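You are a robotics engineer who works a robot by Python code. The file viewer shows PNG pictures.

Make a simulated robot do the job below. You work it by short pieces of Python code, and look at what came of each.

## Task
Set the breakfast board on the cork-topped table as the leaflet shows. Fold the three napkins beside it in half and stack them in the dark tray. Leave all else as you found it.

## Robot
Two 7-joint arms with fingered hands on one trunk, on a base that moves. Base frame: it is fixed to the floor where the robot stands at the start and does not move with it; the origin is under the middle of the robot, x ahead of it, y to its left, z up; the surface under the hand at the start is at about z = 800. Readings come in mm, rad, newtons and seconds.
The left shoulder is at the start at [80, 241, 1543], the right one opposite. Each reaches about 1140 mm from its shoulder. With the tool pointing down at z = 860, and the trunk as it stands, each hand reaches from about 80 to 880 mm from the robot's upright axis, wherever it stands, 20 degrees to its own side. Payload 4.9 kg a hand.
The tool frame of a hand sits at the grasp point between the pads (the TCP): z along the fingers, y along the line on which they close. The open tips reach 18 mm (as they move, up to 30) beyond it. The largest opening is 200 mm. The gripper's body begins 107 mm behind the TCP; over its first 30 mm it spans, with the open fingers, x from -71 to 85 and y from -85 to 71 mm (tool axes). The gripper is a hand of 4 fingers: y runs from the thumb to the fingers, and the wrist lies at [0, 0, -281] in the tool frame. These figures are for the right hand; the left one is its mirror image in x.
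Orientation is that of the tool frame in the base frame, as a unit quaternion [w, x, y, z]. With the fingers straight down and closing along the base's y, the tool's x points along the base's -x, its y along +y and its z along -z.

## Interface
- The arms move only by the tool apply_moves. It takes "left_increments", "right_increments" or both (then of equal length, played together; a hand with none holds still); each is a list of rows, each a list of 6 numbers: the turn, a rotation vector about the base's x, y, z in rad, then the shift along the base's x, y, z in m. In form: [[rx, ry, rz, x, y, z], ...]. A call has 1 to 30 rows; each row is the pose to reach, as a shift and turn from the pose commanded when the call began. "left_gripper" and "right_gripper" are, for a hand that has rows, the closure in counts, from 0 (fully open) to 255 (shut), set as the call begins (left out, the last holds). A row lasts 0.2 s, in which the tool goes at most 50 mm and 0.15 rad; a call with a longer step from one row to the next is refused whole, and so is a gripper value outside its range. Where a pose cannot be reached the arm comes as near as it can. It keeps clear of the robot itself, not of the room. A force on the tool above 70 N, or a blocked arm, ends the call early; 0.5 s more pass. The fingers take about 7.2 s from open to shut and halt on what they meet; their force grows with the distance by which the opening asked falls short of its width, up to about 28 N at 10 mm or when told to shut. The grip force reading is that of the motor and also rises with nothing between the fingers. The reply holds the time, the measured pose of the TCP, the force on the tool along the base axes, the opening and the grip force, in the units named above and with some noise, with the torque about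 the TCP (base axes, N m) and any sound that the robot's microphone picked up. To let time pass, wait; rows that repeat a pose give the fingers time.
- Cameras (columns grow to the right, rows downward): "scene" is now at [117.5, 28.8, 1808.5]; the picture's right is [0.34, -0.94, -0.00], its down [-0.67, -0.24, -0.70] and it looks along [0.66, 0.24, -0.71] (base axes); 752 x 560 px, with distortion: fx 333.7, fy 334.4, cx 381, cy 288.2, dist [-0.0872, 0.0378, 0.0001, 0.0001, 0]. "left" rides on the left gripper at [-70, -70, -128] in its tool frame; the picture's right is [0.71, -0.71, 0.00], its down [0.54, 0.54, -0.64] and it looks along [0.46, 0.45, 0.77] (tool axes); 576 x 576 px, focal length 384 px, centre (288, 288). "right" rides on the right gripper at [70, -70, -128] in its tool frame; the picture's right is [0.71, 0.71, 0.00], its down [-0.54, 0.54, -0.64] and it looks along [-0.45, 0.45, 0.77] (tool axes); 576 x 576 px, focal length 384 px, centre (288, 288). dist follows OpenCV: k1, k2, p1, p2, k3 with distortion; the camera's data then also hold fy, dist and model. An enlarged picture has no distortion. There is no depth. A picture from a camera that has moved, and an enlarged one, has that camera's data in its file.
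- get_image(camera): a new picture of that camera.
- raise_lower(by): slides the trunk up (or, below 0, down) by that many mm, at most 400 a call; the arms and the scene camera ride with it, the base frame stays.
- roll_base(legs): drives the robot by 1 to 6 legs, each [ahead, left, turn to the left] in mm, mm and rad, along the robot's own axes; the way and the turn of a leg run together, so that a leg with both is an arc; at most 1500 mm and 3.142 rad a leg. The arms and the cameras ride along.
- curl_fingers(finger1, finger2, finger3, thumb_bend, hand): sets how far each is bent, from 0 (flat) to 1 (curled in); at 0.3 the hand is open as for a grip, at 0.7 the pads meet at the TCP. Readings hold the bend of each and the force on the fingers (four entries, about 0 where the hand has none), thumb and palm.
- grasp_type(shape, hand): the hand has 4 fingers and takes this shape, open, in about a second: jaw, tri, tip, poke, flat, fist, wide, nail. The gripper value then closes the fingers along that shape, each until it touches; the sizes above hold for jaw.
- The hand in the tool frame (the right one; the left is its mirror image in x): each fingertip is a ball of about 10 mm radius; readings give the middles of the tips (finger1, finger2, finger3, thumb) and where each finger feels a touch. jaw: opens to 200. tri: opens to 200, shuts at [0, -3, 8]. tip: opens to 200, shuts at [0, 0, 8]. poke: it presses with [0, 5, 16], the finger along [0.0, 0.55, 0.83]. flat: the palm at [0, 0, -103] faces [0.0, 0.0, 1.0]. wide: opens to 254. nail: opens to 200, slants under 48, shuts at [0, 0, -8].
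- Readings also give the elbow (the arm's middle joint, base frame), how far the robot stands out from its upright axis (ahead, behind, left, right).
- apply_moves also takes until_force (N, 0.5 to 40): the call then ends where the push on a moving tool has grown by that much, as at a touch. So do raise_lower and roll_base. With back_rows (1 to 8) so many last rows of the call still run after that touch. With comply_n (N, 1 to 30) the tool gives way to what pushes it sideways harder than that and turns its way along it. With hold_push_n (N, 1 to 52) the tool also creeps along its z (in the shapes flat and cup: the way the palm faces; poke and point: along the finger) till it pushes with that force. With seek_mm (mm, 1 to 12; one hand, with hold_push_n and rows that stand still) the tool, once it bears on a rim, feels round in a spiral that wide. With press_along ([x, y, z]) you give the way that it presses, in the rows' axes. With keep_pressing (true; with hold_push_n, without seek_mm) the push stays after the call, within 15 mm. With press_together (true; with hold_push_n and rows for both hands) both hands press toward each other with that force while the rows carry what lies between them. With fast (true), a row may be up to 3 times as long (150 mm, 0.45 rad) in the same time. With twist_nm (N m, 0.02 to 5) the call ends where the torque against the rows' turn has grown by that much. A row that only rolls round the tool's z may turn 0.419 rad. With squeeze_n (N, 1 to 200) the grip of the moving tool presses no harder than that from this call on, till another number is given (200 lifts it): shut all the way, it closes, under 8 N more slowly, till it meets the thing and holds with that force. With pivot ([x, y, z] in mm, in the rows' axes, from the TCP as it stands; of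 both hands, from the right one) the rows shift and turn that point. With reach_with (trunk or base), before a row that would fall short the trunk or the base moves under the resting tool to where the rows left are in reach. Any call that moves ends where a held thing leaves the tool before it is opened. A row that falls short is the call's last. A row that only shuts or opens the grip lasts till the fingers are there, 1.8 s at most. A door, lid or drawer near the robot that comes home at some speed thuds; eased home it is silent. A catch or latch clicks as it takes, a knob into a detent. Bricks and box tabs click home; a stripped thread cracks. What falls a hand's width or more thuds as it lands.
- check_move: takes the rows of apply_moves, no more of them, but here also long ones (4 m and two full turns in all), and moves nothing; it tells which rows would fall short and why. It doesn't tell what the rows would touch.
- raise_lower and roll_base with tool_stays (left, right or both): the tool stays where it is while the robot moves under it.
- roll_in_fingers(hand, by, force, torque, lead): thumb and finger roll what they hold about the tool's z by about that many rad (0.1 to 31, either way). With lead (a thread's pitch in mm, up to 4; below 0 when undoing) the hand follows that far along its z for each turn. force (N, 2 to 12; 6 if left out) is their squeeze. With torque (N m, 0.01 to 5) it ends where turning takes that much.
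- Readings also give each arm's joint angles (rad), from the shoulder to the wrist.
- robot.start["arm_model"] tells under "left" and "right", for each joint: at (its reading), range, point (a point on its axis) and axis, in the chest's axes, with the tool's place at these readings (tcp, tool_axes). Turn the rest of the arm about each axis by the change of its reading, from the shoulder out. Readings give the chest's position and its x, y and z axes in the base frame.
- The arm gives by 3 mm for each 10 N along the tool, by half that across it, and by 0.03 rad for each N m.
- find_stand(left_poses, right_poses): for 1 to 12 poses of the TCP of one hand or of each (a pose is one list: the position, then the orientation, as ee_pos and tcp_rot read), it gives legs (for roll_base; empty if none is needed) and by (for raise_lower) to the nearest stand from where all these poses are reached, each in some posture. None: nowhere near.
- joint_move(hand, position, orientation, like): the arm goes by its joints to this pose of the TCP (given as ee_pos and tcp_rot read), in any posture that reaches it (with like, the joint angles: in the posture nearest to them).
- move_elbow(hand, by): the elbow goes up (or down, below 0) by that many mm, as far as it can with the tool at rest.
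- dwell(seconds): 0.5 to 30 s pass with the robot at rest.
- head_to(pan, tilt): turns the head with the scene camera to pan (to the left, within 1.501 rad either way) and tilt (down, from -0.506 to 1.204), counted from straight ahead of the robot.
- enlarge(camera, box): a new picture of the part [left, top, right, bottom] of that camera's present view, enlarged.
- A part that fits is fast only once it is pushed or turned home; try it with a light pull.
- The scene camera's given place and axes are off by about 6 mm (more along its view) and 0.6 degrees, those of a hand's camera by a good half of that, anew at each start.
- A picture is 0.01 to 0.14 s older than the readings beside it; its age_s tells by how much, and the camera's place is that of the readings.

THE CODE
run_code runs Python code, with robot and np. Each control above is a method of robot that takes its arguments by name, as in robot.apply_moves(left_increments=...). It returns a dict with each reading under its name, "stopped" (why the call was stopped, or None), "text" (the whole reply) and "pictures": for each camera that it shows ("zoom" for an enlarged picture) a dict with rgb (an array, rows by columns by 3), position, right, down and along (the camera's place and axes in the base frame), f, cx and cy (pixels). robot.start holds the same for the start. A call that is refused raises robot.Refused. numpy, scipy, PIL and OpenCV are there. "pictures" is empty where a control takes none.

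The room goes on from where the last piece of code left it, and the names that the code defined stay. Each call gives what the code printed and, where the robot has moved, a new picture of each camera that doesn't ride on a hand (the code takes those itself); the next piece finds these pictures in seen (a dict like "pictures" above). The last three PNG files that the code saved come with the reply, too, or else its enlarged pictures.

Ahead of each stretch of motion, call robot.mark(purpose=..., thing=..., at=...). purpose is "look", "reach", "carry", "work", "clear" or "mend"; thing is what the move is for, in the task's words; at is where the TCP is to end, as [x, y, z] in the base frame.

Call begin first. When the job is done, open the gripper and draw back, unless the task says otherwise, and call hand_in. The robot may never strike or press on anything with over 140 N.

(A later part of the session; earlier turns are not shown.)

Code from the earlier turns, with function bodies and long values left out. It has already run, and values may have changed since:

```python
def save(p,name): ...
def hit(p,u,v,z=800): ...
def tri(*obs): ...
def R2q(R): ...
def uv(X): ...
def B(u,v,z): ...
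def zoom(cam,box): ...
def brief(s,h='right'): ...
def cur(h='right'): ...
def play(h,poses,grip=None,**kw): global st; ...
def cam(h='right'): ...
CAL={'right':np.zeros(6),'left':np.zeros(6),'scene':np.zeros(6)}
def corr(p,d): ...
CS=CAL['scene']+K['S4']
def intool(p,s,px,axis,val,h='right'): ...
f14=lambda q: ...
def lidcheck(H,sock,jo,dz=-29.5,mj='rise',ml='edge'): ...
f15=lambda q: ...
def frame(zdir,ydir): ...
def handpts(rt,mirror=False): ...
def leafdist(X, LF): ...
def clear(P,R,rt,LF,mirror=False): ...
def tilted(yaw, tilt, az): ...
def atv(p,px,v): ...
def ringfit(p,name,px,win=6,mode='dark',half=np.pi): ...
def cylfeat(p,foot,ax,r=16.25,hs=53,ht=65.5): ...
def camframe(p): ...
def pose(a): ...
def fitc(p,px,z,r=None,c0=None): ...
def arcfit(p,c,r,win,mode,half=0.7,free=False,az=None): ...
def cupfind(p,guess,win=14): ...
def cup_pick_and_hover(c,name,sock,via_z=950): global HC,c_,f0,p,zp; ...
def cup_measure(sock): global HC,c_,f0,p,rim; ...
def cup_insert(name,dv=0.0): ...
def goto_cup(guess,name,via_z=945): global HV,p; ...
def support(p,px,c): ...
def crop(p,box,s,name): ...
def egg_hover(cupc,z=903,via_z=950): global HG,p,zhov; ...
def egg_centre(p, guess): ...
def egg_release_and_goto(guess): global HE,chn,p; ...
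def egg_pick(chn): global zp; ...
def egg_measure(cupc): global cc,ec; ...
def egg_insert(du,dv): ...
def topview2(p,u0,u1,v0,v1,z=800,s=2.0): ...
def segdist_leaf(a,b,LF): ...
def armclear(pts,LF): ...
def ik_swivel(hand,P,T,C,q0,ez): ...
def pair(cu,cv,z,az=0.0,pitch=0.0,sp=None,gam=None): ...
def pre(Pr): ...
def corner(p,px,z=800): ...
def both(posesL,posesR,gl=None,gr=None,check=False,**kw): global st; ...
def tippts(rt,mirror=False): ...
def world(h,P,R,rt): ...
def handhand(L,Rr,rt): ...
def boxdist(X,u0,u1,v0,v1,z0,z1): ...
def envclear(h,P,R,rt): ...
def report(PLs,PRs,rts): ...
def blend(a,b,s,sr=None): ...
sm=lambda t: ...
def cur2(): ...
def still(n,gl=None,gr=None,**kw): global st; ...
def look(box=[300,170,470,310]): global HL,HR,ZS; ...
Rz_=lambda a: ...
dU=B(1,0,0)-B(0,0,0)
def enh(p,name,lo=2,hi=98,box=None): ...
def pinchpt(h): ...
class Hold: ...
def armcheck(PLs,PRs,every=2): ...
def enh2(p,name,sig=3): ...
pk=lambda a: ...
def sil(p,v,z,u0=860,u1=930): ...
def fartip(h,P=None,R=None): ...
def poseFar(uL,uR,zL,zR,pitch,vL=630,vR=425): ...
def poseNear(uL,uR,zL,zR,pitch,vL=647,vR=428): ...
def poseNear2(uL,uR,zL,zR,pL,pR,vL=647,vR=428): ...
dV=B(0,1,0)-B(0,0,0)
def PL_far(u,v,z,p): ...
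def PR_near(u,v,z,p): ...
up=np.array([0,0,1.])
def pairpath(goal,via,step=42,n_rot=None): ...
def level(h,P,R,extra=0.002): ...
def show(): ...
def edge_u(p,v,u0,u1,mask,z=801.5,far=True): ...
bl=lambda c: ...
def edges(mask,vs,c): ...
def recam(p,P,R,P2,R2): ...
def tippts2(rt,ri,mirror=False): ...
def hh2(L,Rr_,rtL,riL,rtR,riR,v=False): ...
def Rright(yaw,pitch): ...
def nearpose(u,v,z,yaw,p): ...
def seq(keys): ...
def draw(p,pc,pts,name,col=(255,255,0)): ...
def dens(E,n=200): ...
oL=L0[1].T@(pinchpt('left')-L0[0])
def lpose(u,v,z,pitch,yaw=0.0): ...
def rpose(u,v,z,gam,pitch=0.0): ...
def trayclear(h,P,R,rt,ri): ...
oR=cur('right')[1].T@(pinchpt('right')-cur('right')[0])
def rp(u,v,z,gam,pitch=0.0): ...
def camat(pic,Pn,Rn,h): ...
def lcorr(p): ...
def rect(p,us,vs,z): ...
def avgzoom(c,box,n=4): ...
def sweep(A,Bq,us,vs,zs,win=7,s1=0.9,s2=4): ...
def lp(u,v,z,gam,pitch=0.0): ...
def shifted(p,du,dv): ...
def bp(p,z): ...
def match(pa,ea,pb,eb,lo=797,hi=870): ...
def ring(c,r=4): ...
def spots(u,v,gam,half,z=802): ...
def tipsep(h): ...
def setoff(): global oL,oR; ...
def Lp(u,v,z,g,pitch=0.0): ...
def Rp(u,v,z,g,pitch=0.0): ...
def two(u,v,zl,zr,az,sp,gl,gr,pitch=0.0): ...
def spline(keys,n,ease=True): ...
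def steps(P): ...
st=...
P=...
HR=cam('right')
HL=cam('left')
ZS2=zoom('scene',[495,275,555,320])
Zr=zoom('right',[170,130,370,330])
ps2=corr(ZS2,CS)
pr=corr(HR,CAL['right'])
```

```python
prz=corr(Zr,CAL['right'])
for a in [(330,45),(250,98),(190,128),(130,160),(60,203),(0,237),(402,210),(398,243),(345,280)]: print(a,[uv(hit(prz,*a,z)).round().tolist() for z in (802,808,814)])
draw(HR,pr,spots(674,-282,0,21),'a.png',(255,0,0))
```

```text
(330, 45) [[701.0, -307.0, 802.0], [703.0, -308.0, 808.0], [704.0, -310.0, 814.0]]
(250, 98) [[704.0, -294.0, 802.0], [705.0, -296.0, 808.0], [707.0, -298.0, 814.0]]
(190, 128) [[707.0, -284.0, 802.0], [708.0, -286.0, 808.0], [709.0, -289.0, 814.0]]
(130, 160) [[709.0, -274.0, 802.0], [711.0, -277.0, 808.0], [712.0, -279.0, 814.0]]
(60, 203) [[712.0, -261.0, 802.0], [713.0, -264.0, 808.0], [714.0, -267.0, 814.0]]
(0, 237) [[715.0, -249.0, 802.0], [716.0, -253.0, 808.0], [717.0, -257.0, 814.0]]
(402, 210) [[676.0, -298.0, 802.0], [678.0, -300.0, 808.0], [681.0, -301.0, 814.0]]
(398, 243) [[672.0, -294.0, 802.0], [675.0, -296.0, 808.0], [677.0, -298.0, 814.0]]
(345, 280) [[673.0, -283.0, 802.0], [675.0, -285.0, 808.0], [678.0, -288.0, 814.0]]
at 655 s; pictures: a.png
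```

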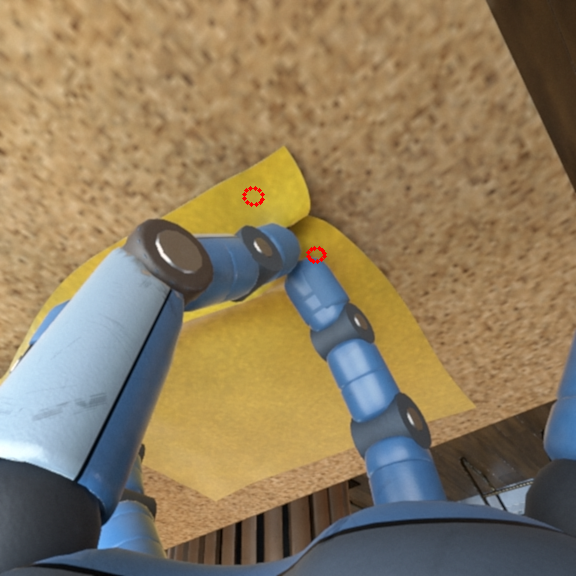

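```python
robot.mark(purpose='mend',thing='yellow napkin',at=[float(x) for x in B(677,-283,818)])
keys=[(0,667.9,-280.8,834.6,2),(0.5,673,-282.5,836,0.7),(1,677,-283.5,834,0)]
P=[rpose(*k) for k in spline(keys,5)]
L=cur('left'); hhs=[hh2(L,p,10,116,23,145) for p in P]; print(np.round(hhs,1)); assert min(hhs)>4
play('right',P,grip=222)
Pp,R=cur('right'); t=np.array(st['right_fingertips']); print(t.round(1),[uv(Pp+R@t[i]).round(1) for i in (1,3)],tipsep('right'))
Zr=zoom('right',[170,130,370,330]); save(Zr,'b.png'); ZS2=zoom('scene',[495,275,555,320]); save(ZS2,'c.png')
```

```text
[20.4 16.9 12.9 10.7  9.6]
t 656.1 stop None | pos [ 602.8 -418.4  834.2] uv [ 676.78 -283.55  834.2 ] F [-0.2, 3.1, -1.2] w 25.2 g 0.0 | elbow [ 432.53 -393.48 1436.  ] q [1.447, 1.389, -2.482, 1.726, 1.108, -0.742, -2.564] chest z 1548.8
[[ 146.1    0.5  -12.5]
 [  -0.6   22.1    7.9]
 [-145.8   -0.4  -12.6]
 [   0.3  -22.5    7.8]] [array([ 654.6, -283. ,  826.4]), array([ 699.2, -283.8,  826.3])] 44.6
at 656 s; pictures: scene, b.png, c.png
```

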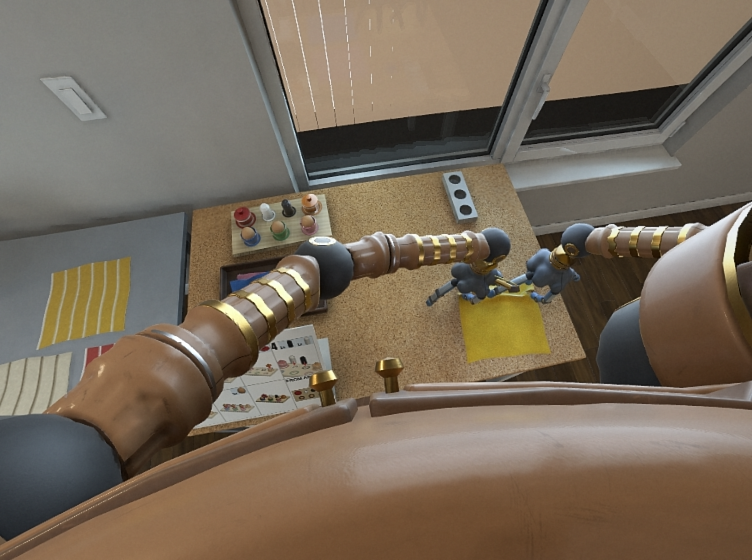

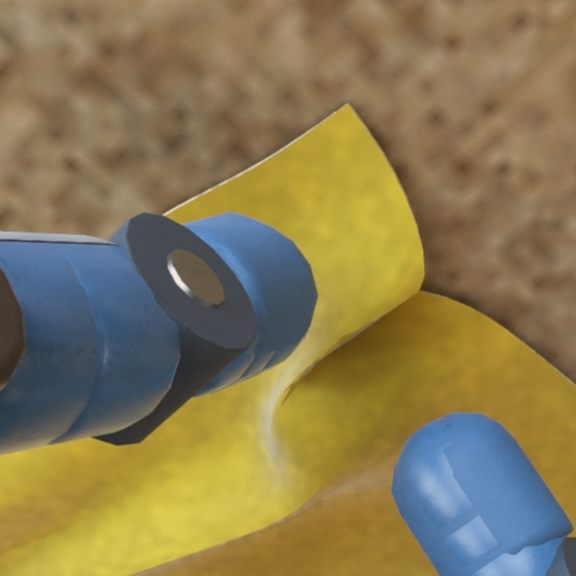

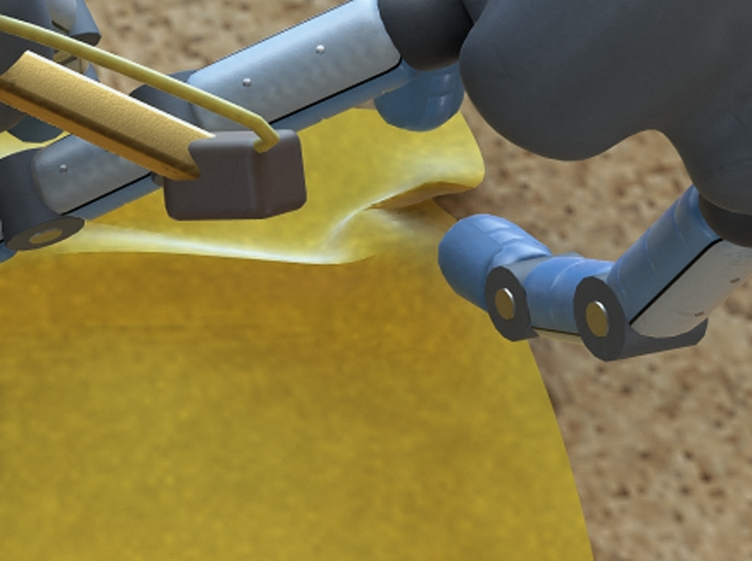

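```python
prz=corr(Zr,CAL['right']); ps2=corr(ZS2,CS)
for a,b in [((483,183),(424,278)),((368,208),(283,402)),((335,262),(290,510))]:
    X,e=tri((ps2,*a),(prz,*b)); print(uv(X).round(1),e)
for a in [(348,103),(260,162),(170,210)]: print(a,[uv(hit(prz,*a,z)).round().tolist() for z in (802,808)])
for a in [(365,108),(462,112),(435,200),(455,220)]: print(a,[uv(hit(ps2,*a,z)).round().tolist() for z in (802,808)])
```

```text
[ 677.  -297.3  809.4] [0.7, 0.7]
[ 676.2 -265.   809.4] [0.8, 0.8]
[ 661.6 -249.9  812.6] [1.8, 1.8]
(348, 103) [[702.0, -307.0, 802.0], [704.0, -308.0, 808.0]]
(260, 162) [[705.0, -291.0, 802.0], [706.0, -294.0, 808.0]]
(170, 210) [[709.0, -276.0, 802.0], [711.0, -279.0, 808.0]]
(365, 108) [[707.0, -278.0, 802.0], [705.0, -275.0, 808.0]]
(462, 112) [[701.0, -303.0, 802.0], [699.0, -300.0, 808.0]]
(435, 200) [[678.0, -287.0, 802.0], [676.0, -283.0, 808.0]]
(455, 220) [[671.0, -290.0, 802.0], [669.0, -286.0, 808.0]]
at 656 s; pictures: none, as the robot has not moved
```

```python
ZS=zoom('scene',[430,245,590,385]); save(ZS,'c.png'); HR=cam('right'); save(HR,'a.png')
import scipy.ndimage as ndi
def ycorner(p,box,d):
    im=p['rgb'].astype(float); m=(im[...,0]>110)&(im[...,2]<0.42*im[...,0])&(im[...,1]>0.72*im[...,0]); m=ndi.binary_opening(m,iterations=1)
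    lab,n=ndi.label(m); m=lab==np.argmax(np.bincount(lab.ravel())[1:])+1
    ys,xs=np.nonzero(m); k=(xs>box[0])&(xs<box[2])&(ys>box[1])&(ys<box[3]); xs,ys=xs[k],ys[k]; i=np.argmax(xs*d[0]+ys*d[1]); return xs[i],ys[i]
ps=corr(ZS,CS)
for b,d in (([480,400,600,500],(1,1)),([150,420,250,520],(-1,1))):
    c=ycorner(ZS,b,d); print(c,uv(hit(ps,*c,801.5)).round(1))
```

```text
(np.int64(534), np.int64(429)) [ 474.  -275.1  801.5]
(np.int64(198), np.int64(464)) [498.9 -17.9 801.5]
at 656 s; pictures: c.png, a.png
```

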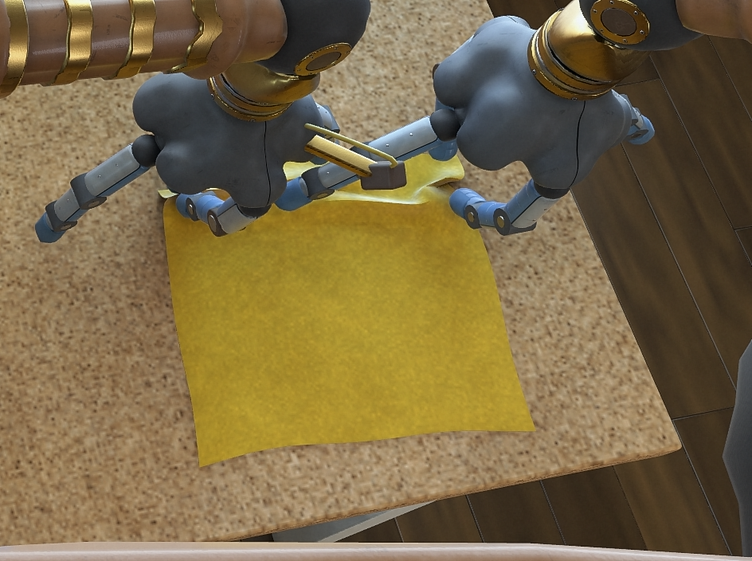

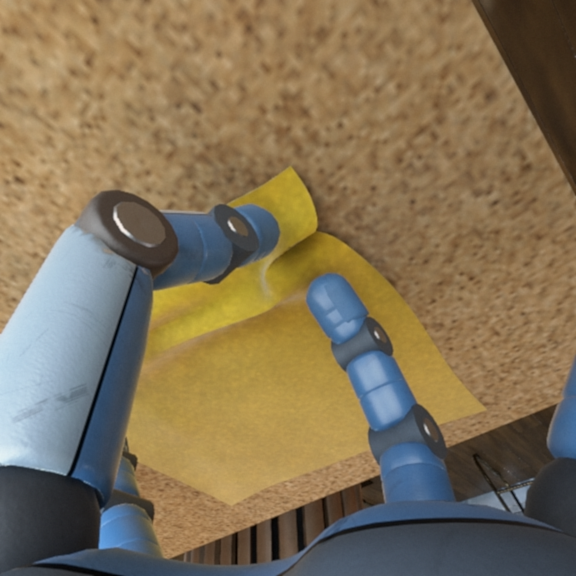

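```python
robot.mark(purpose='mend',thing='yellow napkin',at=[float(x) for x in B(690,-284,818)])
keys=[(0,676.8,-283.5,834.2),(0.4,679.5,-283.5,830),(1,679.8,-283.5,817.8)]
P=[rpose(*k,0) for k in spline(keys,5)]
L=cur('left'); hhs=[hh2(L,p,10,116,18,146) for p in P+[rpose(691,-284,818,g) for g in (0,2,4)]]; print(np.round(hhs,1))
```

```text
[ 8.8  7.3  7.3  7.3  7.4 -3.5  0.3  4.1]
at 656 s; pictures: none, as the robot has not moved
```

```python
keys=[(0,676.8,-283.5,834.2,0),(0.5,679.5,-284,830,5.5),(1,679.8,-284,817.8,6)]
P=[rpose(*k) for k in spline(keys,6)]
hhs=[hh2(L,p,10,116,18,146) for p in P+[rpose(691,-283,818,6)]]; print(np.round(hhs,1)); assert min(hhs)>4
play('right',P+[P[-1]],grip=233)
Pp,R=cur('right'); t=np.array(st['right_fingertips']); print(t.round(1),[uv(Pp+R@t[i]).round(1) for i in (1,3)],tipsep('right'))
Zr=zoom('right',[170,130,370,330]); save(Zr,'b.png'); ZS2=zoom('scene',[495,275,555,320]); save(ZS2,'c.png')
```

```text
[11.9 15.4 18.2 18.7 18.8 19.   7.7]
t 657.6 stop None | pos [ 605.9 -419.4  819.3] uv [ 680.02 -283.88  819.3 ] F [0.1, 2.0, 2.6] w 18.9 g 0.0 | elbow [ 441.89 -389.44 1429.  ] q [1.422, 1.374, -2.505, 1.688, 1.107, -0.702, -2.653] chest z 1548.9
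[[ 146.1    0.5  -12.5]
 [   0.5   18.9    8.3]
 [-145.8   -0.4  -12.6]
 [  -0.1  -18.1    8. ]] [array([ 661.3, -286.2,  810.9]), array([ 698. , -282. ,  811.4])] 37.0
at 658 s; pictures: scene, b.png, c.png
```

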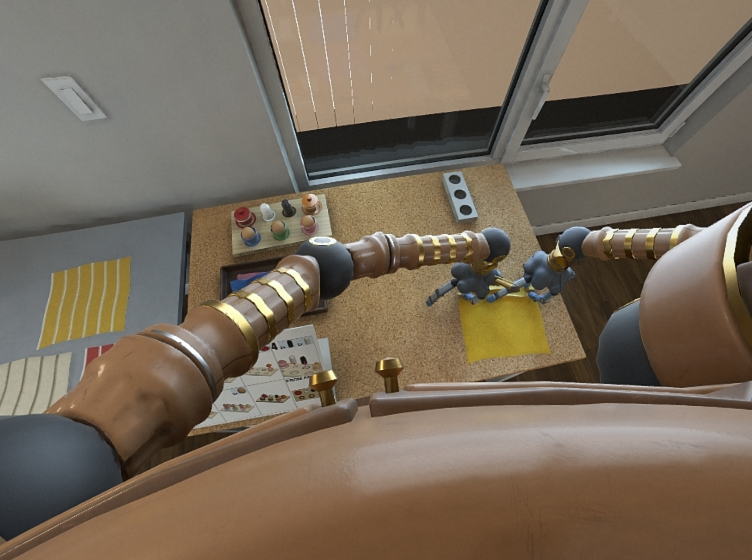

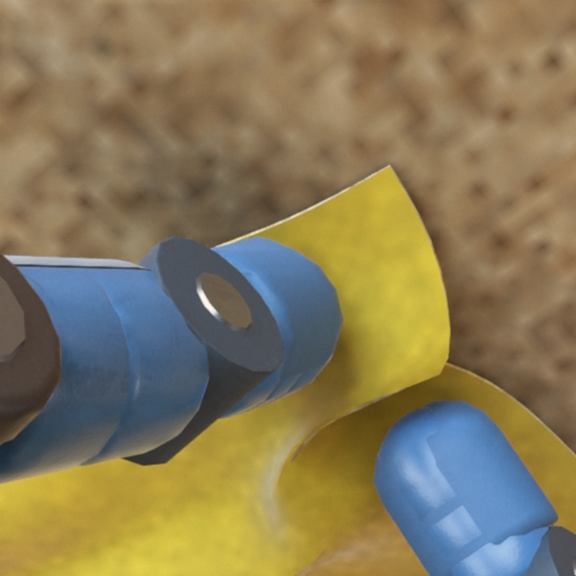

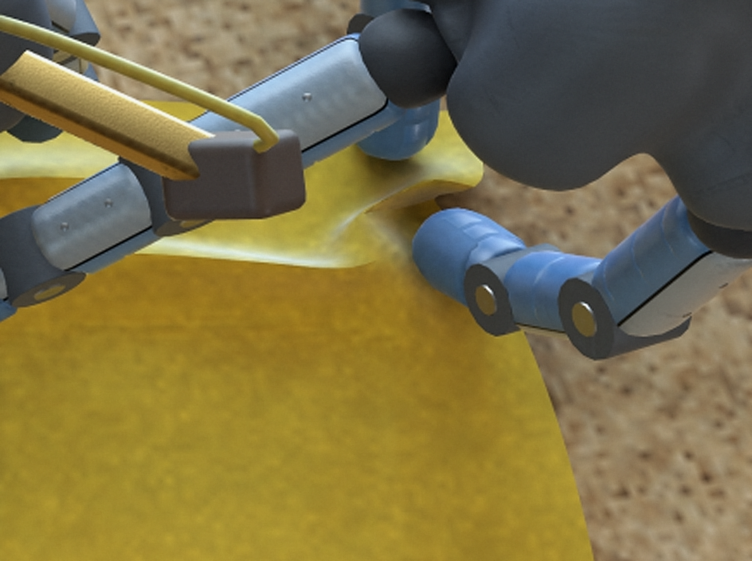

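```python
d=(dU*np.cos(np.radians(3))+dV*np.sin(np.radians(3)))
rows=[[0,0,0]+[float(x) for x in (d*s-up*0.4)/1000] for s in (3.0,5.8,8.4,10,10,10)]
st=robot.apply_moves(right_increments=rows,right_gripper=206); brief(st,'right')
Pp,R=cur('right'); t=np.array(st['right_fingertips']); print(t.round(1),[uv(Pp+R@t[i]).round(1) for i in (1,3)],tipsep('right'),tipsep('left'))
Zr=zoom('right',[150,110,390,350]); save(Zr,'b.png'); ZS2=zoom('scene',[495,275,555,320]); save(ZS2,'c.png')
```

```text
t 659.3 stop None | pos [ 615.6 -421.3  817.3] uv [ 689.9  -283.72  817.3 ] F [0.2, 2.3, -0.4] w 34.8 g 0.0 | elbow [ 450.48 -386.59 1426.  ] q [1.403, 1.368, -2.496, 1.667, 1.126, -0.705, -2.663] chest z 1548.8
[[ 127.9    0.3   -0.8]
 [  -0.5   18.5    3.8]
 [-127.3   -0.6    1.2]
 [   0.2  -22.8    4.7]] [array([ 671.5, -285.1,  813.4]), array([ 712.6, -281.6,  812.7])] 41.3 19.0
at 659 s; pictures: scene, b.png, c.png
```

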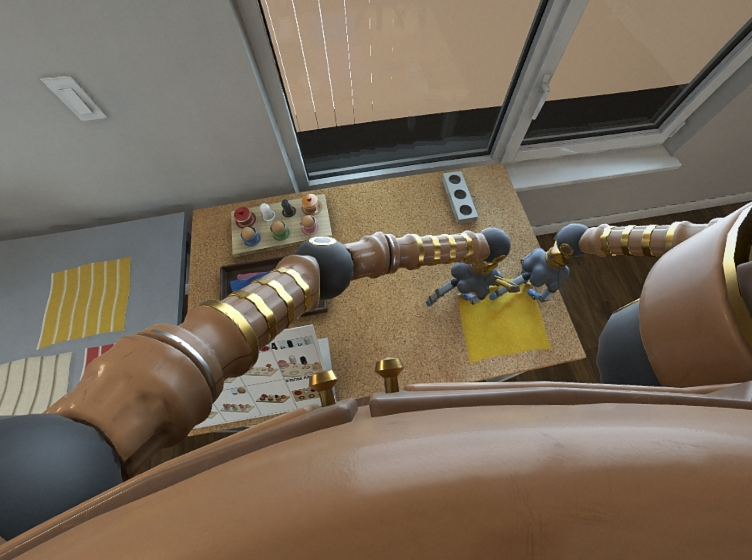

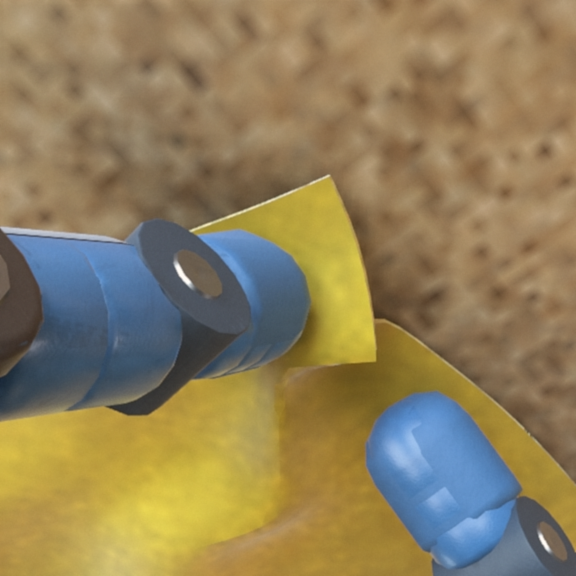

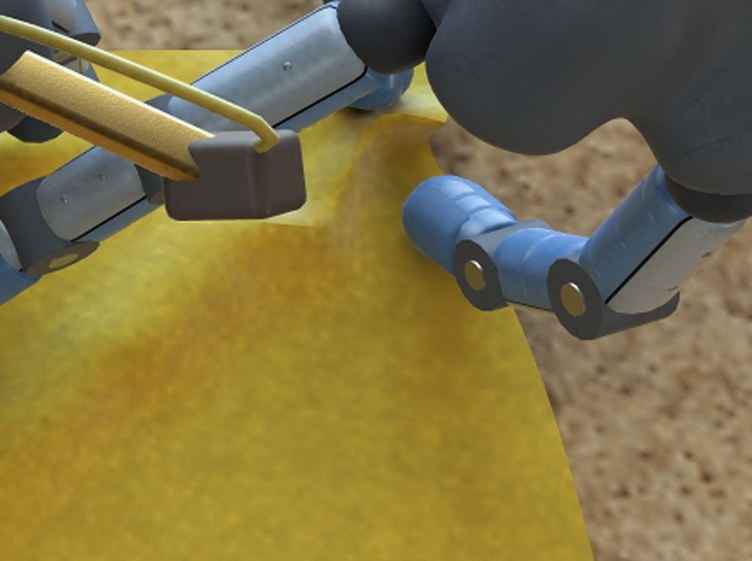

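```python
prz=corr(Zr,CAL['right']); ps2=corr(ZS2,CS)
for a,b in [((445,122),(375,360)),((385,116),(290,368)),((330,226),(265,527))]:
    X,e=tri((ps2,*a),(prz,*b)); print(uv(X).round(1),e)
for a in [(330,176),(260,203),(195,230),(378,320),(430,348),(520,428)]: print(a,[uv(hit(prz,*a,z)).round().tolist() for z in (802,808)])
for a in [(430,140),(440,170),(240,50)]: print(a,[uv(hit(ps2,*a,z)).round().tolist() for z in (802,808)])
Zs=avgzoom('scene',[512,275,542,298]); Zs['rgb']=Zs['rgb'].astype(np.uint8); save(Zs,'c.png'); ZS=zoom('scene',[430,245,590,385]); save(ZS,'a.png')
ps=corr(ZS,CS)
for b,d in (([480,380,600,500],(1,1)),([150,420,250,520],(-1,1))):
    c=ycorner(ZS,b,d); print(c,uv(hit(ps,*c,801.5)).round(1))
print(robot.check_move(right_increments=[[0,0,0,0,0,0]])['text'][:100])
```

```text
[ 693.9 -291.6  814.4] [1.1, 1.1]
[ 699.9 -278.2  811.2] [0.9, 0.9]
[ 673.6 -250.8  812.4] [0.7, 0.7]
(330, 176) [[718.0, -303.0, 802.0], [720.0, -305.0, 808.0]]
(260, 203) [[722.0, -292.0, 802.0], [724.0, -294.0, 808.0]]
(195, 230) [[725.0, -280.0, 802.0], [727.0, -283.0, 808.0]]
(378, 320) [[692.0, -293.0, 802.0], [696.0, -295.0, 808.0]]
(430, 348) [[682.0, -296.0, 802.0], [685.0, -298.0, 808.0]]
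(520, 428) [[656.0, -299.0, 802.0], [660.0, -301.0, 808.0]]
(430, 140) [[695.0, -292.0, 802.0], [693.0, -289.0, 808.0]]
(440, 170) [[686.0, -291.0, 802.0], [684.0, -288.0, 808.0]]
(240, 50) [[730.0, -252.0, 802.0], [728.0, -249.0, 808.0]]
(np.int64(537), np.int64(410)) [ 487.3 -283.2  801.5]
(np.int64(208), np.int64(464)) [497.5 -25.3 801.5]
every row is in reach
right fingertips at the last pose, as now bent (base frame): [[602.0, -548.0,
at 659 s; pictures: scene, c.png, a.png
```

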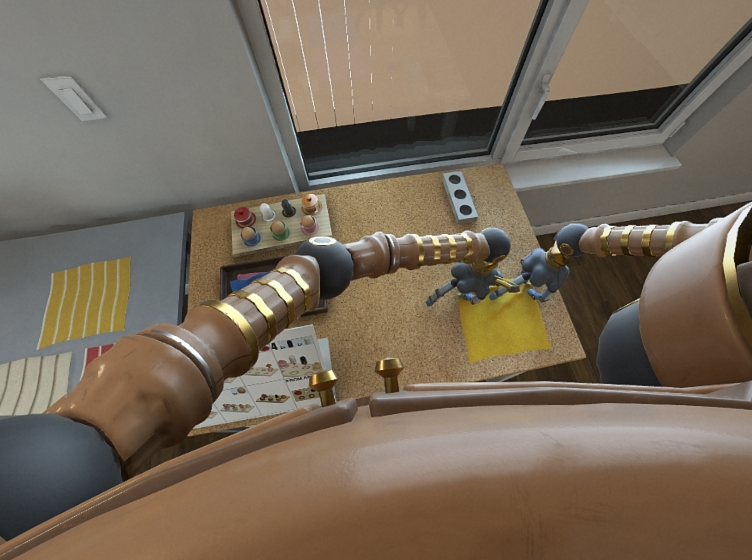

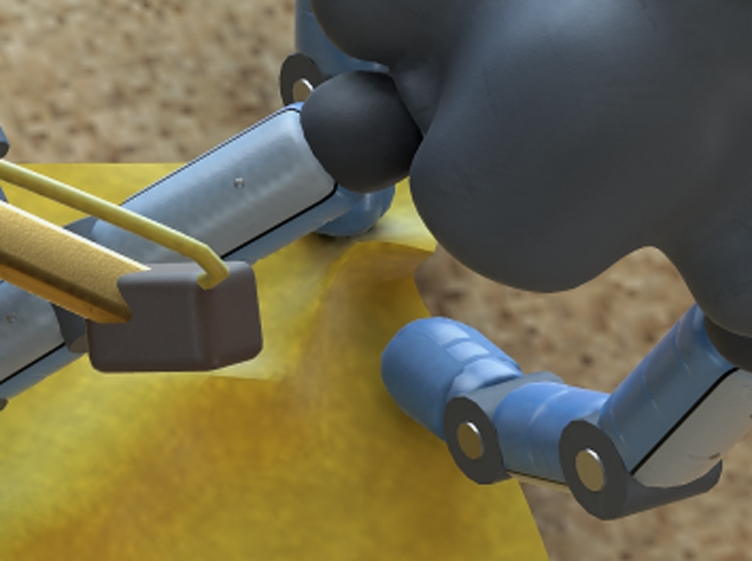

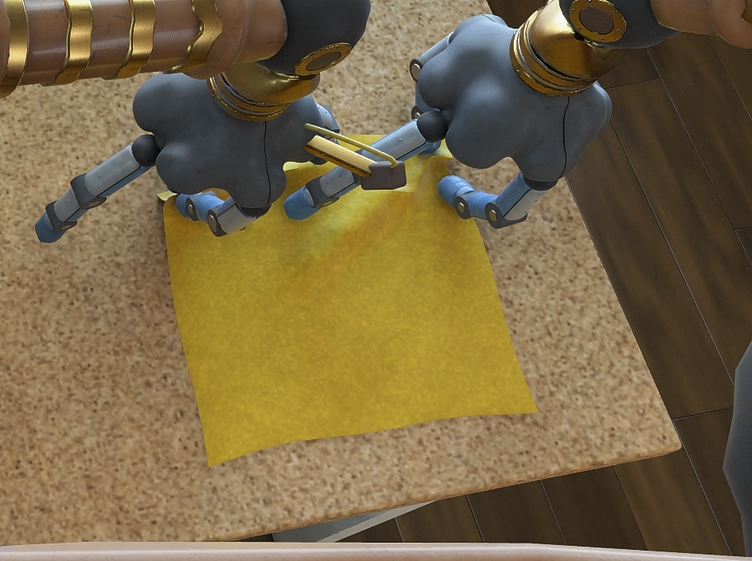

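```python
st=robot.dwell(seconds=0.5); print(st['text'][:2500])
Pp,R=cur('right'); t=np.array(st['right_fingertips']); print(t.round(1),[uv(Pp+R@t[i]).round(1) for i in (1,3)],tipsep('right'),tipsep('left'))
```

```text
t: 659.9
left_ee_pos: [674.9, -212.4, 834.3]
left_tcp_rot: [0.0, 0.745, 0.667, 0.001]
left_wrist_force: [-1.1, -0.9, 0.5]
left_mean force: [-1.13, -0.9, 0.46]
left_moment: [0.13, -0.25, -0.08]
left_gripper_width: 0.0
left_grasp_force: 11.6
left_shape: tip
left_bend: [0.27, 0.69, 0.26, 0.7]
left_finger forces: [0.1, 0.0, 0.1, 0.0, 0.0, 0.0]
left_fingertips: [[-114.3, -0.1, 6.0], [0.5, 8.2, 9.9], [115.0, -0.4, 6.5], [-0.5, -10.8, 9.4]]
left_joint angles: [-0.489, 0.873, -1.45, 0.948, 0.92, -1.264, 1.593]
left_elbow: [690.0, 178.0, 1266.0]
right_ee_pos: [615.8, -421.2, 818.7]
right_tcp_rot: [0.002, -0.667, 0.745, -0.001]
right_wrist_force: [-0.5, 2.4, 3.9]
right_mean force: [-0.26, 2.31, 2.79]
right_moment: [-0.11, -0.07, 0.02]
right_gripper_width: 38.9
right_grasp_force: 0.0
right_shape: tip
right_bend: [0.0, 0.63, 0.0, 0.62]
right_finger forces: [0.1, 0.0, 0.0, 0.0, 2.8, 0.0]
right_fingertips: [[144.3, -0.3, -13.2], [0.1, 26.6, 7.3], [-146.0, -0.5, -13.4], [0.2, -28.0, 7.3]]
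right_touch: [-, -, -, [0.2, -29.3, 19.2]]
right_joint angles: [1.405, 1.37, -2.494, 1.669, 1.126, -0.705, -2.662]
right_elbow: [360.0, -472.0, 1427.0]
trunk travel left (down, up): [-567.0, 273.0]
robot x, y, heading: [322.5, 213.9, -0.204]
stands out: [520.0, 300.0, 340.0, 740.0]
chest position: [326.2, 206.1, 1548.9]
chest axes: [[0.9788, -0.2048, -0.0029], [0.2048, 0.9788, 0.0034], [0.0022, -0.004, 1.0]]
head pan, tilt: [-0.202, 1.15]
[[ 144.3   -0.3  -13.2]
 [   0.1   26.6    7.3]
 [-146.    -0.5  -13.4]
 [   0.2  -28.     7.3]] [array([ 663.6, -286.3,  811.3]), array([ 718. , -281. ,  811.5])] 54.6 19.0
at 660 s; pictures: scene
```

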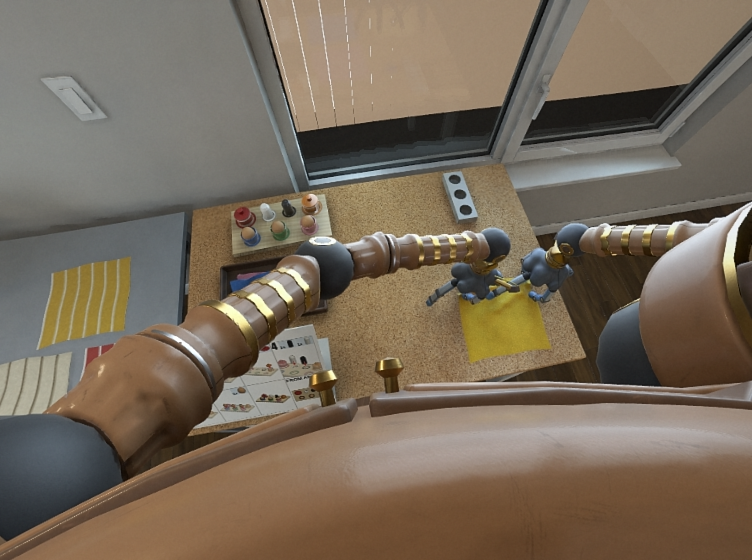

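```python
Zr=zoom('right',[150,110,390,350]); save(Zr,'b.png'); ZS2=zoom('scene',[495,270,555,315]); save(ZS2,'c.png'); ZS=zoom('scene',[430,245,590,385]); save(ZS,'a.png')
ps=corr(ZS,CS)
for b,d in (([480,380,600,500],(1,1)),([150,420,250,520],(-1,1))):
    c=ycorner(ZS,b,d); print(c,uv(hit(ps,*c,801.5)).round(1))
```

```text
(np.int64(536), np.int64(411)) [ 486.5 -282.   801.5]
(np.int64(208), np.int64(464)) [497.3 -25.1 801.5]
at 660 s; pictures: b.png, c.png, a.png
```

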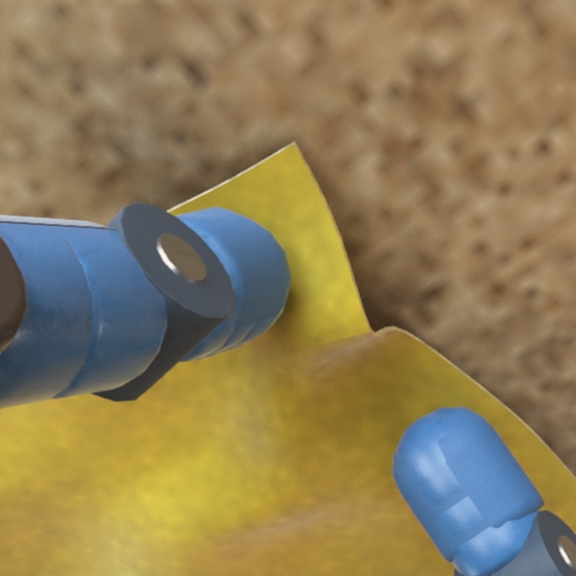

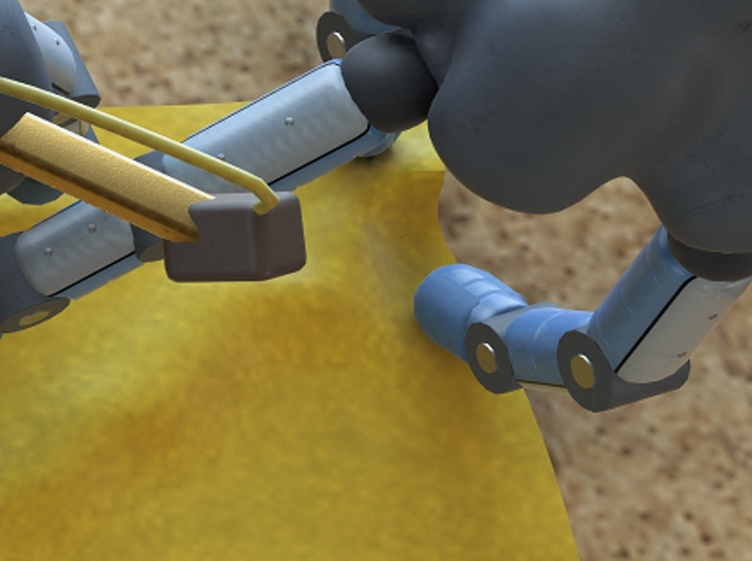

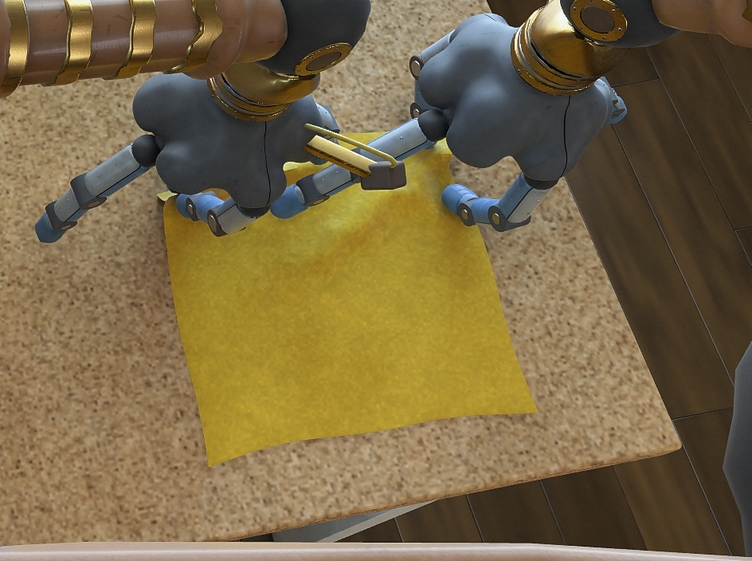

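```python
prz=corr(Zr,CAL['right']); ps2=corr(ZS2,CS)
for a,b in [((446,170),(373,333)),((400,168),(320,345))]:
    X,e=tri((ps2,*a),(prz,*b)); print(uv(X).round(1),e)
for a in [(296,143),(240,172),(172,208),(320,190),(345,255),(390,327),(450,365),(520,422),(575,480)]: print(a,[uv(hit(prz,*a,z)).round().tolist() for z in (802,808)])
for a in [(438,205),(443,235),(458,262),(240,102),(525,390)]: print(a,[uv(hit(ps2,*a,z)).round().tolist() for z in (802,808)])
```

```text
[ 697.4 -293.7  813.9] [1.4, 1.4]
[ 700.5 -283.8  811.5] [2.2, 2.2]
(296, 143) [[725.0, -302.0, 802.0], [727.0, -304.0, 808.0]]
(240, 172) [[727.0, -292.0, 802.0], [729.0, -295.0, 808.0]]
(172, 208) [[730.0, -280.0, 802.0], [731.0, -282.0, 808.0]]
(320, 190) [[717.0, -300.0, 802.0], [719.0, -302.0, 808.0]]
(345, 255) [[705.0, -296.0, 802.0], [708.0, -298.0, 808.0]]
(390, 327) [[689.0, -293.0, 802.0], [692.0, -295.0, 808.0]]
(450, 365) [[675.0, -297.0, 802.0], [679.0, -299.0, 808.0]]
(520, 422) [[656.0, -299.0, 802.0], [660.0, -301.0, 808.0]]
(575, 480) [[635.0, -300.0, 802.0], [641.0, -302.0, 808.0]]
(438, 205) [[693.0, -294.0, 802.0], [691.0, -290.0, 808.0]]
(443, 235) [[685.0, -292.0, 802.0], [683.0, -288.0, 808.0]]
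(458, 262) [[676.0, -293.0, 802.0], [675.0, -289.0, 808.0]]
(240, 102) [[733.0, -253.0, 802.0], [730.0, -249.0, 808.0]]
(525, 390) [[639.0, -296.0, 802.0], [637.0, -293.0, 808.0]]
at 660 s; pictures: none, as the robot has not moved
```

```python
setoff()
pl=uv(pinchpt('left')); print(pl)
for gl_ in (5.5,10,13,16):
    for du in (0,6):
        print(gl_,du,[round(hh2(Lp(pl[0]+du,pl[1],pl[2],gl_),rpose(699.5,-280.5,819,g),10,116,21,146),1) for g in (0,2,4,6,8)])
```

```text
[703.07 -67.16 824.65]
5.5 0 [np.float64(-12.9), np.float64(-9.1), np.float64(-5.3), np.float64(-1.5), np.float64(2.4)]
5.5 6 [np.float64(-7.0), np.float64(-3.2), np.float64(0.7), np.float64(4.5), np.float64(8.2)]
10 0 [np.float64(-4.9), np.float64(-1.1), np.float64(2.7), np.float64(6.5), np.float64(10.3)]
10 6 [np.float64(1.0), np.float64(4.8), np.float64(8.6), np.float64(12.5), np.float64(16.2)]
13 0 [np.float64(0.4), np.float64(4.2), np.float64(8.0), np.float64(11.8), np.float64(15.6)]
13 6 [np.float64(6.3), np.float64(10.1), np.float64(13.9), np.float64(17.7), np.float64(21.3)]
16 0 [np.float64(5.7), np.float64(9.5), np.float64(13.3), np.float64(17.1), np.float64(20.8)]
16 6 [np.float64(11.6), np.float64(15.4), np.float64(19.2), np.float64(22.9), np.float64(26.5)]
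at 660 s; pictures: none, as the robot has not moved
```

```python
robot.mark(purpose='mend',thing='yellow napkin',at=[float(x) for x in B(699.5,-281,818)])
kr=[(690.2,-283.7,825,6),(692.5,-283,828,5.5),(696,-282,828.5,4.3),(698.8,-281.2,828,3.3),(699.5,-281,826,3)]
PR=[rpose(*k) for k in kr]; PL=[Lp(pl[0],pl[1],pl[2],g) for g in (7,9.5,11.5,12.7,13)]
hhs=[hh2(a,b,10,116,24,146) for a,b in zip(PL,PR)]; print(np.round(hhs,1)); assert min(hhs)>4
both(PL,PR,gr=225)
Pp,R=cur('right'); t=np.array(st['right_fingertips']); print(t.round(1),[uv(Pp+R@t[i]).round(1) for i in (1,3)],tipsep('right'),tipsep('left'))
Zr=zoom('right',[150,110,390,350]); save(Zr,'b.png'); ZS2=zoom('scene',[495,270,555,315]); save(ZS2,'c.png')
```

```text
[10.9 11.8  9.3  6.6  5.8]
t 661.4 stop None | pos [ 675.2 -212.8  834.1] uv [704.73 -67.37 834.1 ] F [-1.2, -0.6, 0.6] w 0.0 g 12.4 | elbow [ 636.13  320.65 1262.  ] q [-0.485, 0.862, -1.429, 0.953, 0.902, -1.271, 1.71] chest z 1548.5
t 661.4 stop None | pos [ 626.1 -420.9  824.5] uv [ 700.09 -281.14  824.5 ] F [0.1, 0.4, -0.8] w 22.9 g 0.1 | elbow [ 436.94 -385.38 1414.  ] q [1.438, 1.335, -2.428, 1.67, 1.117, -0.782, -2.665] chest z 1548.5
[[ 140.7    0.4  -10.1]
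 [  -0.2   13.9    5.2]
 [-138.6   -0.2   -7. ]
 [  -0.1  -17.1    6.1]] [array([ 686.2, -281.7,  819.3]), array([ 717.2, -280.1,  818.4])] 31.0 19.0
at 661 s; pictures: scene, b.png, c.png
```

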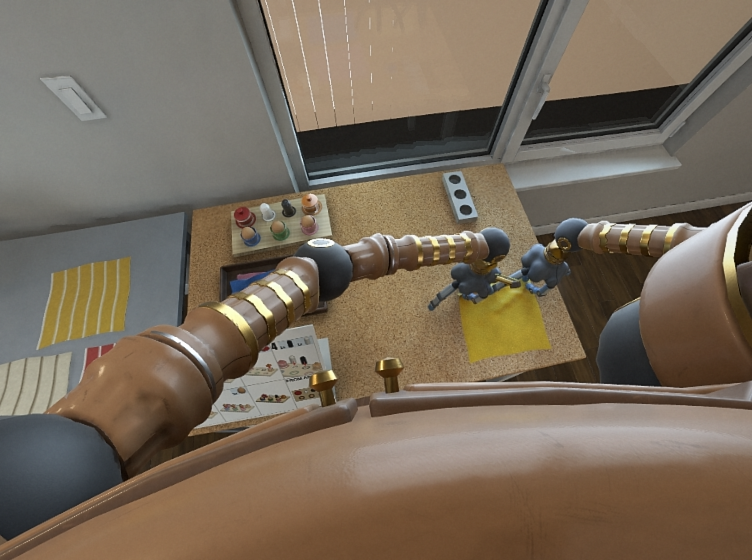

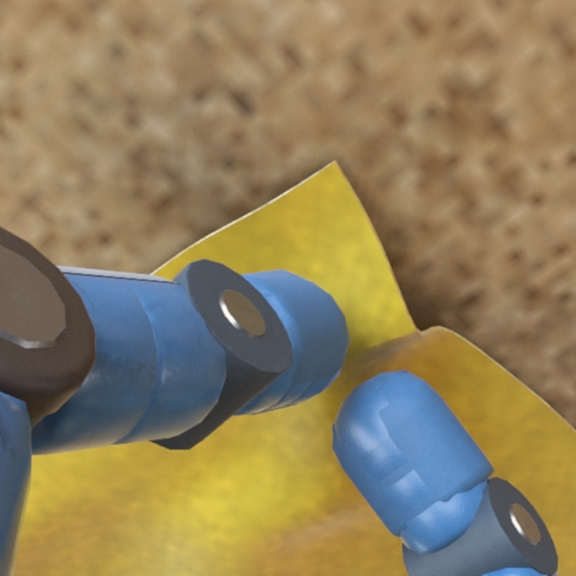

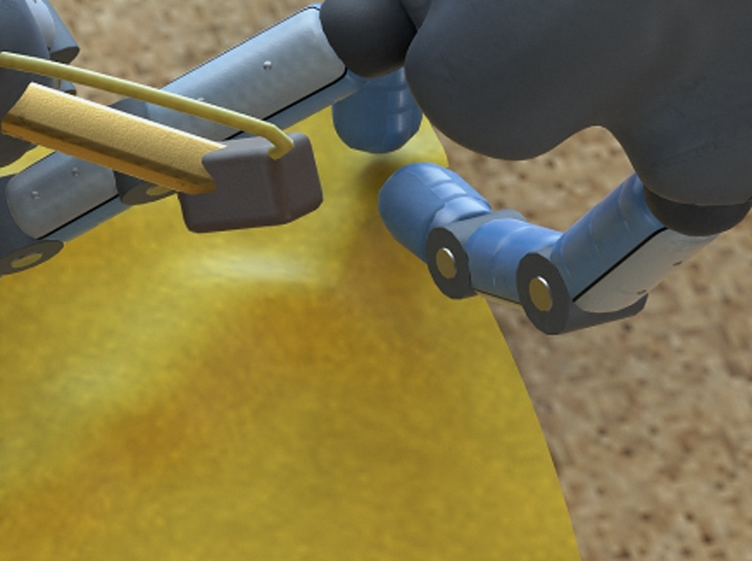

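```python
P=[rpose(699.7,-281.3,z,3) for z in (824.5,824,823,821,819,817.2,817.2)]
play('right',P)
Pp,R=cur('right'); t=np.array(st['right_fingertips']); print(t.round(1),[uv(Pp+R@t[i]).round(1) for i in (1,3)],tipsep('right'),tipsep('left'),st['right_finger forces'])
Zr=zoom('right',[150,110,390,350]); save(Zr,'b.png'); ZS2=zoom('scene',[495,270,555,315]); save(ZS2,'c.png')
```

```text
t 663.3 stop None | pos [ 626.  -420.6  819.7] uv [ 699.93 -280.86  819.7 ] F [-0.4, 0.6, 5.0] w 24.4 g 0.0 | elbow [ 437.71 -384.2  1410.  ] q [1.436, 1.326, -2.429, 1.655, 1.121, -0.778, -2.665] chest z 1548.5
[[ 145.9   -0.6  -12.9]
 [   0.    21.5    7.8]
 [-146.     0.1  -13.5]
 [  -0.2  -20.7    9. ]] [array([ 678.5, -281.9,  811.9]), array([ 720.6, -279.6,  810.7])] 42.2 19.0 [0.0, 0.0, 0.0, 0.0, 0.0, 0.1]
at 663 s; pictures: scene, b.png, c.png
```

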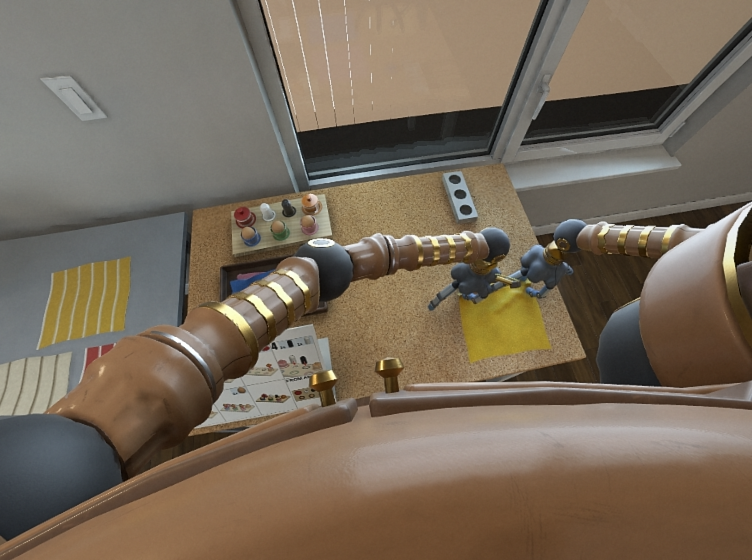

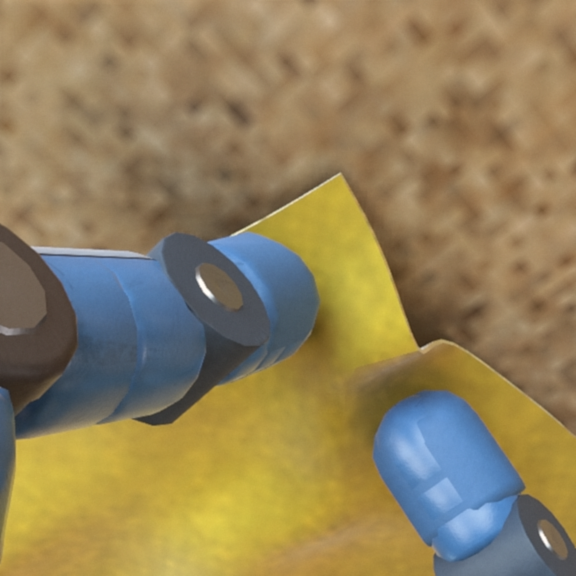

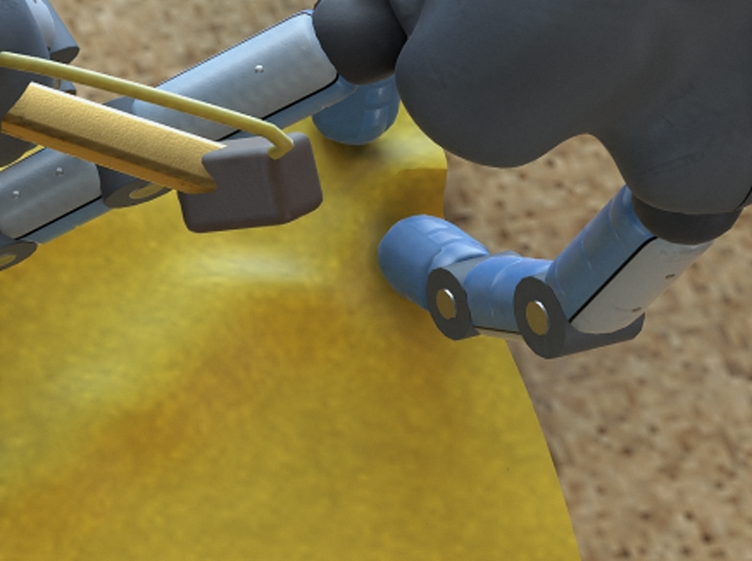

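```python
st=robot.apply_moves(right_increments=[[0,0,0,0,0,-0.0005],[0,0,0,0,0,-0.001]]+[[0,0,0,0,0,-0.001]]*5,right_gripper=255,squeeze_n=12)
brief(st,'right'); print(tipsep('right'),tipsep('left'),np.round(st['right_fingertips'],1))
Zr=zoom('right',[150,110,390,350]); save(Zr,'b.png'); ZS2=zoom('scene',[495,270,555,315]); save(ZS2,'c.png')
```

```text
t 666.3 stop None | pos [ 625.5 -420.8  820. ] uv [ 699.48 -281.16  820.  ] F [-0.1, 0.2, 8.2] w 0.0 g 11.7 | elbow [ 437.71 -384.2  1410.  ] q [1.438, 1.326, -2.429, 1.656, 1.119, -0.777, -2.665] chest z 1548.5
20.5 19.0 [[ 116.4   -0.4    5.5]
 [  -0.1   13.     8.5]
 [-121.2    0.6    3.8]
 [  -0.5   -7.5    7.6]]
at 666 s; pictures: scene, b.png, c.png
```

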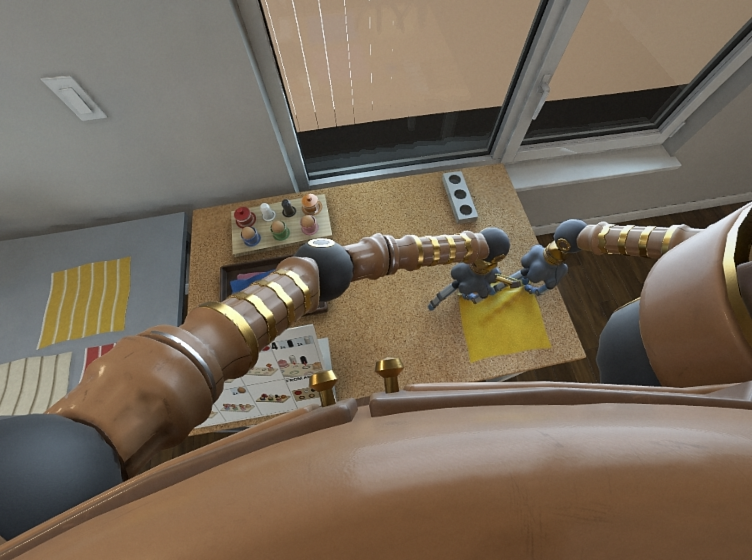

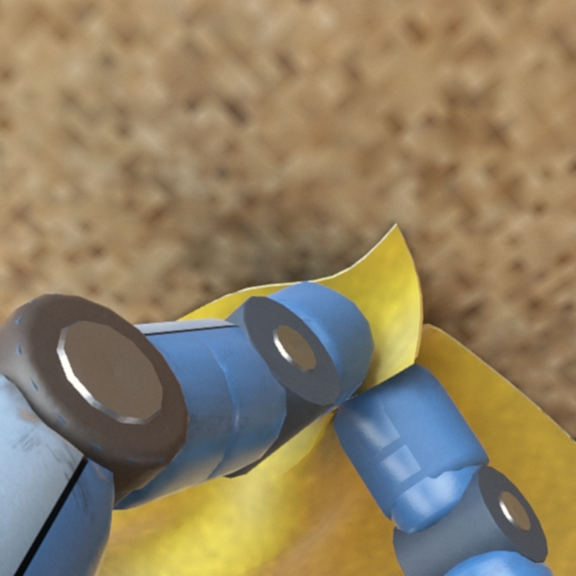

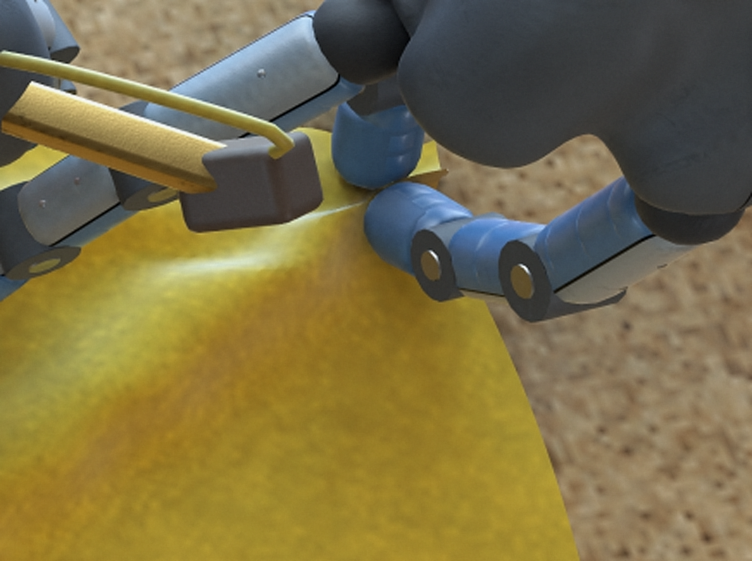

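```python
setoff(); pl=uv(pinchpt('left')); pr_=uv(pinchpt('right')); print(pl,pr_,oL,oR)
robot.mark(purpose='carry',thing='yellow napkin',at=[float(x) for x in B(700,-170,915)])
kl=[(0,pl[0],pl[1],pl[2],13),(0.25,pl[0],pl[1],pl[2]+1,13),(0.45,pl[0]-1,pl[1],840,12.5),(1,696,-62,905,10)]
kr=[(0,pr_[0],pr_[1],pr_[2]-1,3),(0.25,pr_[0],pr_[1],823,4),(0.45,pr_[0],pr_[1],840,6),(1,696,-279,905,10)]
PL=[Lp(*k) for k in spline(kl,12)]; PR=[Rp(*k) for k in spline(kr,12)]
hhs=[hh2(a,b,10,116,10,120) for a,b in zip(PL,PR)]; print(np.round(hhs,1),steps(PL),steps(PR)); assert min(hhs)>4
both(PL,PR); print(tipsep('left'),tipsep('right'))
look([430,225,590,385])
```

```text
[703.21 -67.53 824.65] [ 696.71 -280.98  811.95] [-0.   -1.3   9.65] [-0.3   2.75  8.05]
[ 7.9  8.2  8.8  9.7 10.6 11.  11.2 11.1 10.7 10.   9.4  9. ] (13, 0.009) (13, 0.019)
t 669.2 stop None | pos [ 669.3 -206.   914.6] uv [697.54 -61.95 914.6 ] F [-0.8, -1.6, 0.2] w 0.0 g 12.0 | elbow [ 665.78  349.47 1275.  ] q [-0.375, 0.901, -1.443, 1.213, 0.894, -1.442, 1.761] chest z 1548.6
t 669.2 stop None | pos [ 625.4 -418.2  909.8] uv [ 698.84 -278.64  909.8 ] F [0.4, 0.5, -2.1] w 0.0 g 12.1 | elbow [ 429.51 -403.32 1485.  ] q [1.464, 1.496, -2.391, 1.861, 1.171, -0.826, -2.719] chest z 1548.6
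19.0 19.1
at 671 s; pictures: scene, a.png, b.png, c.png
```

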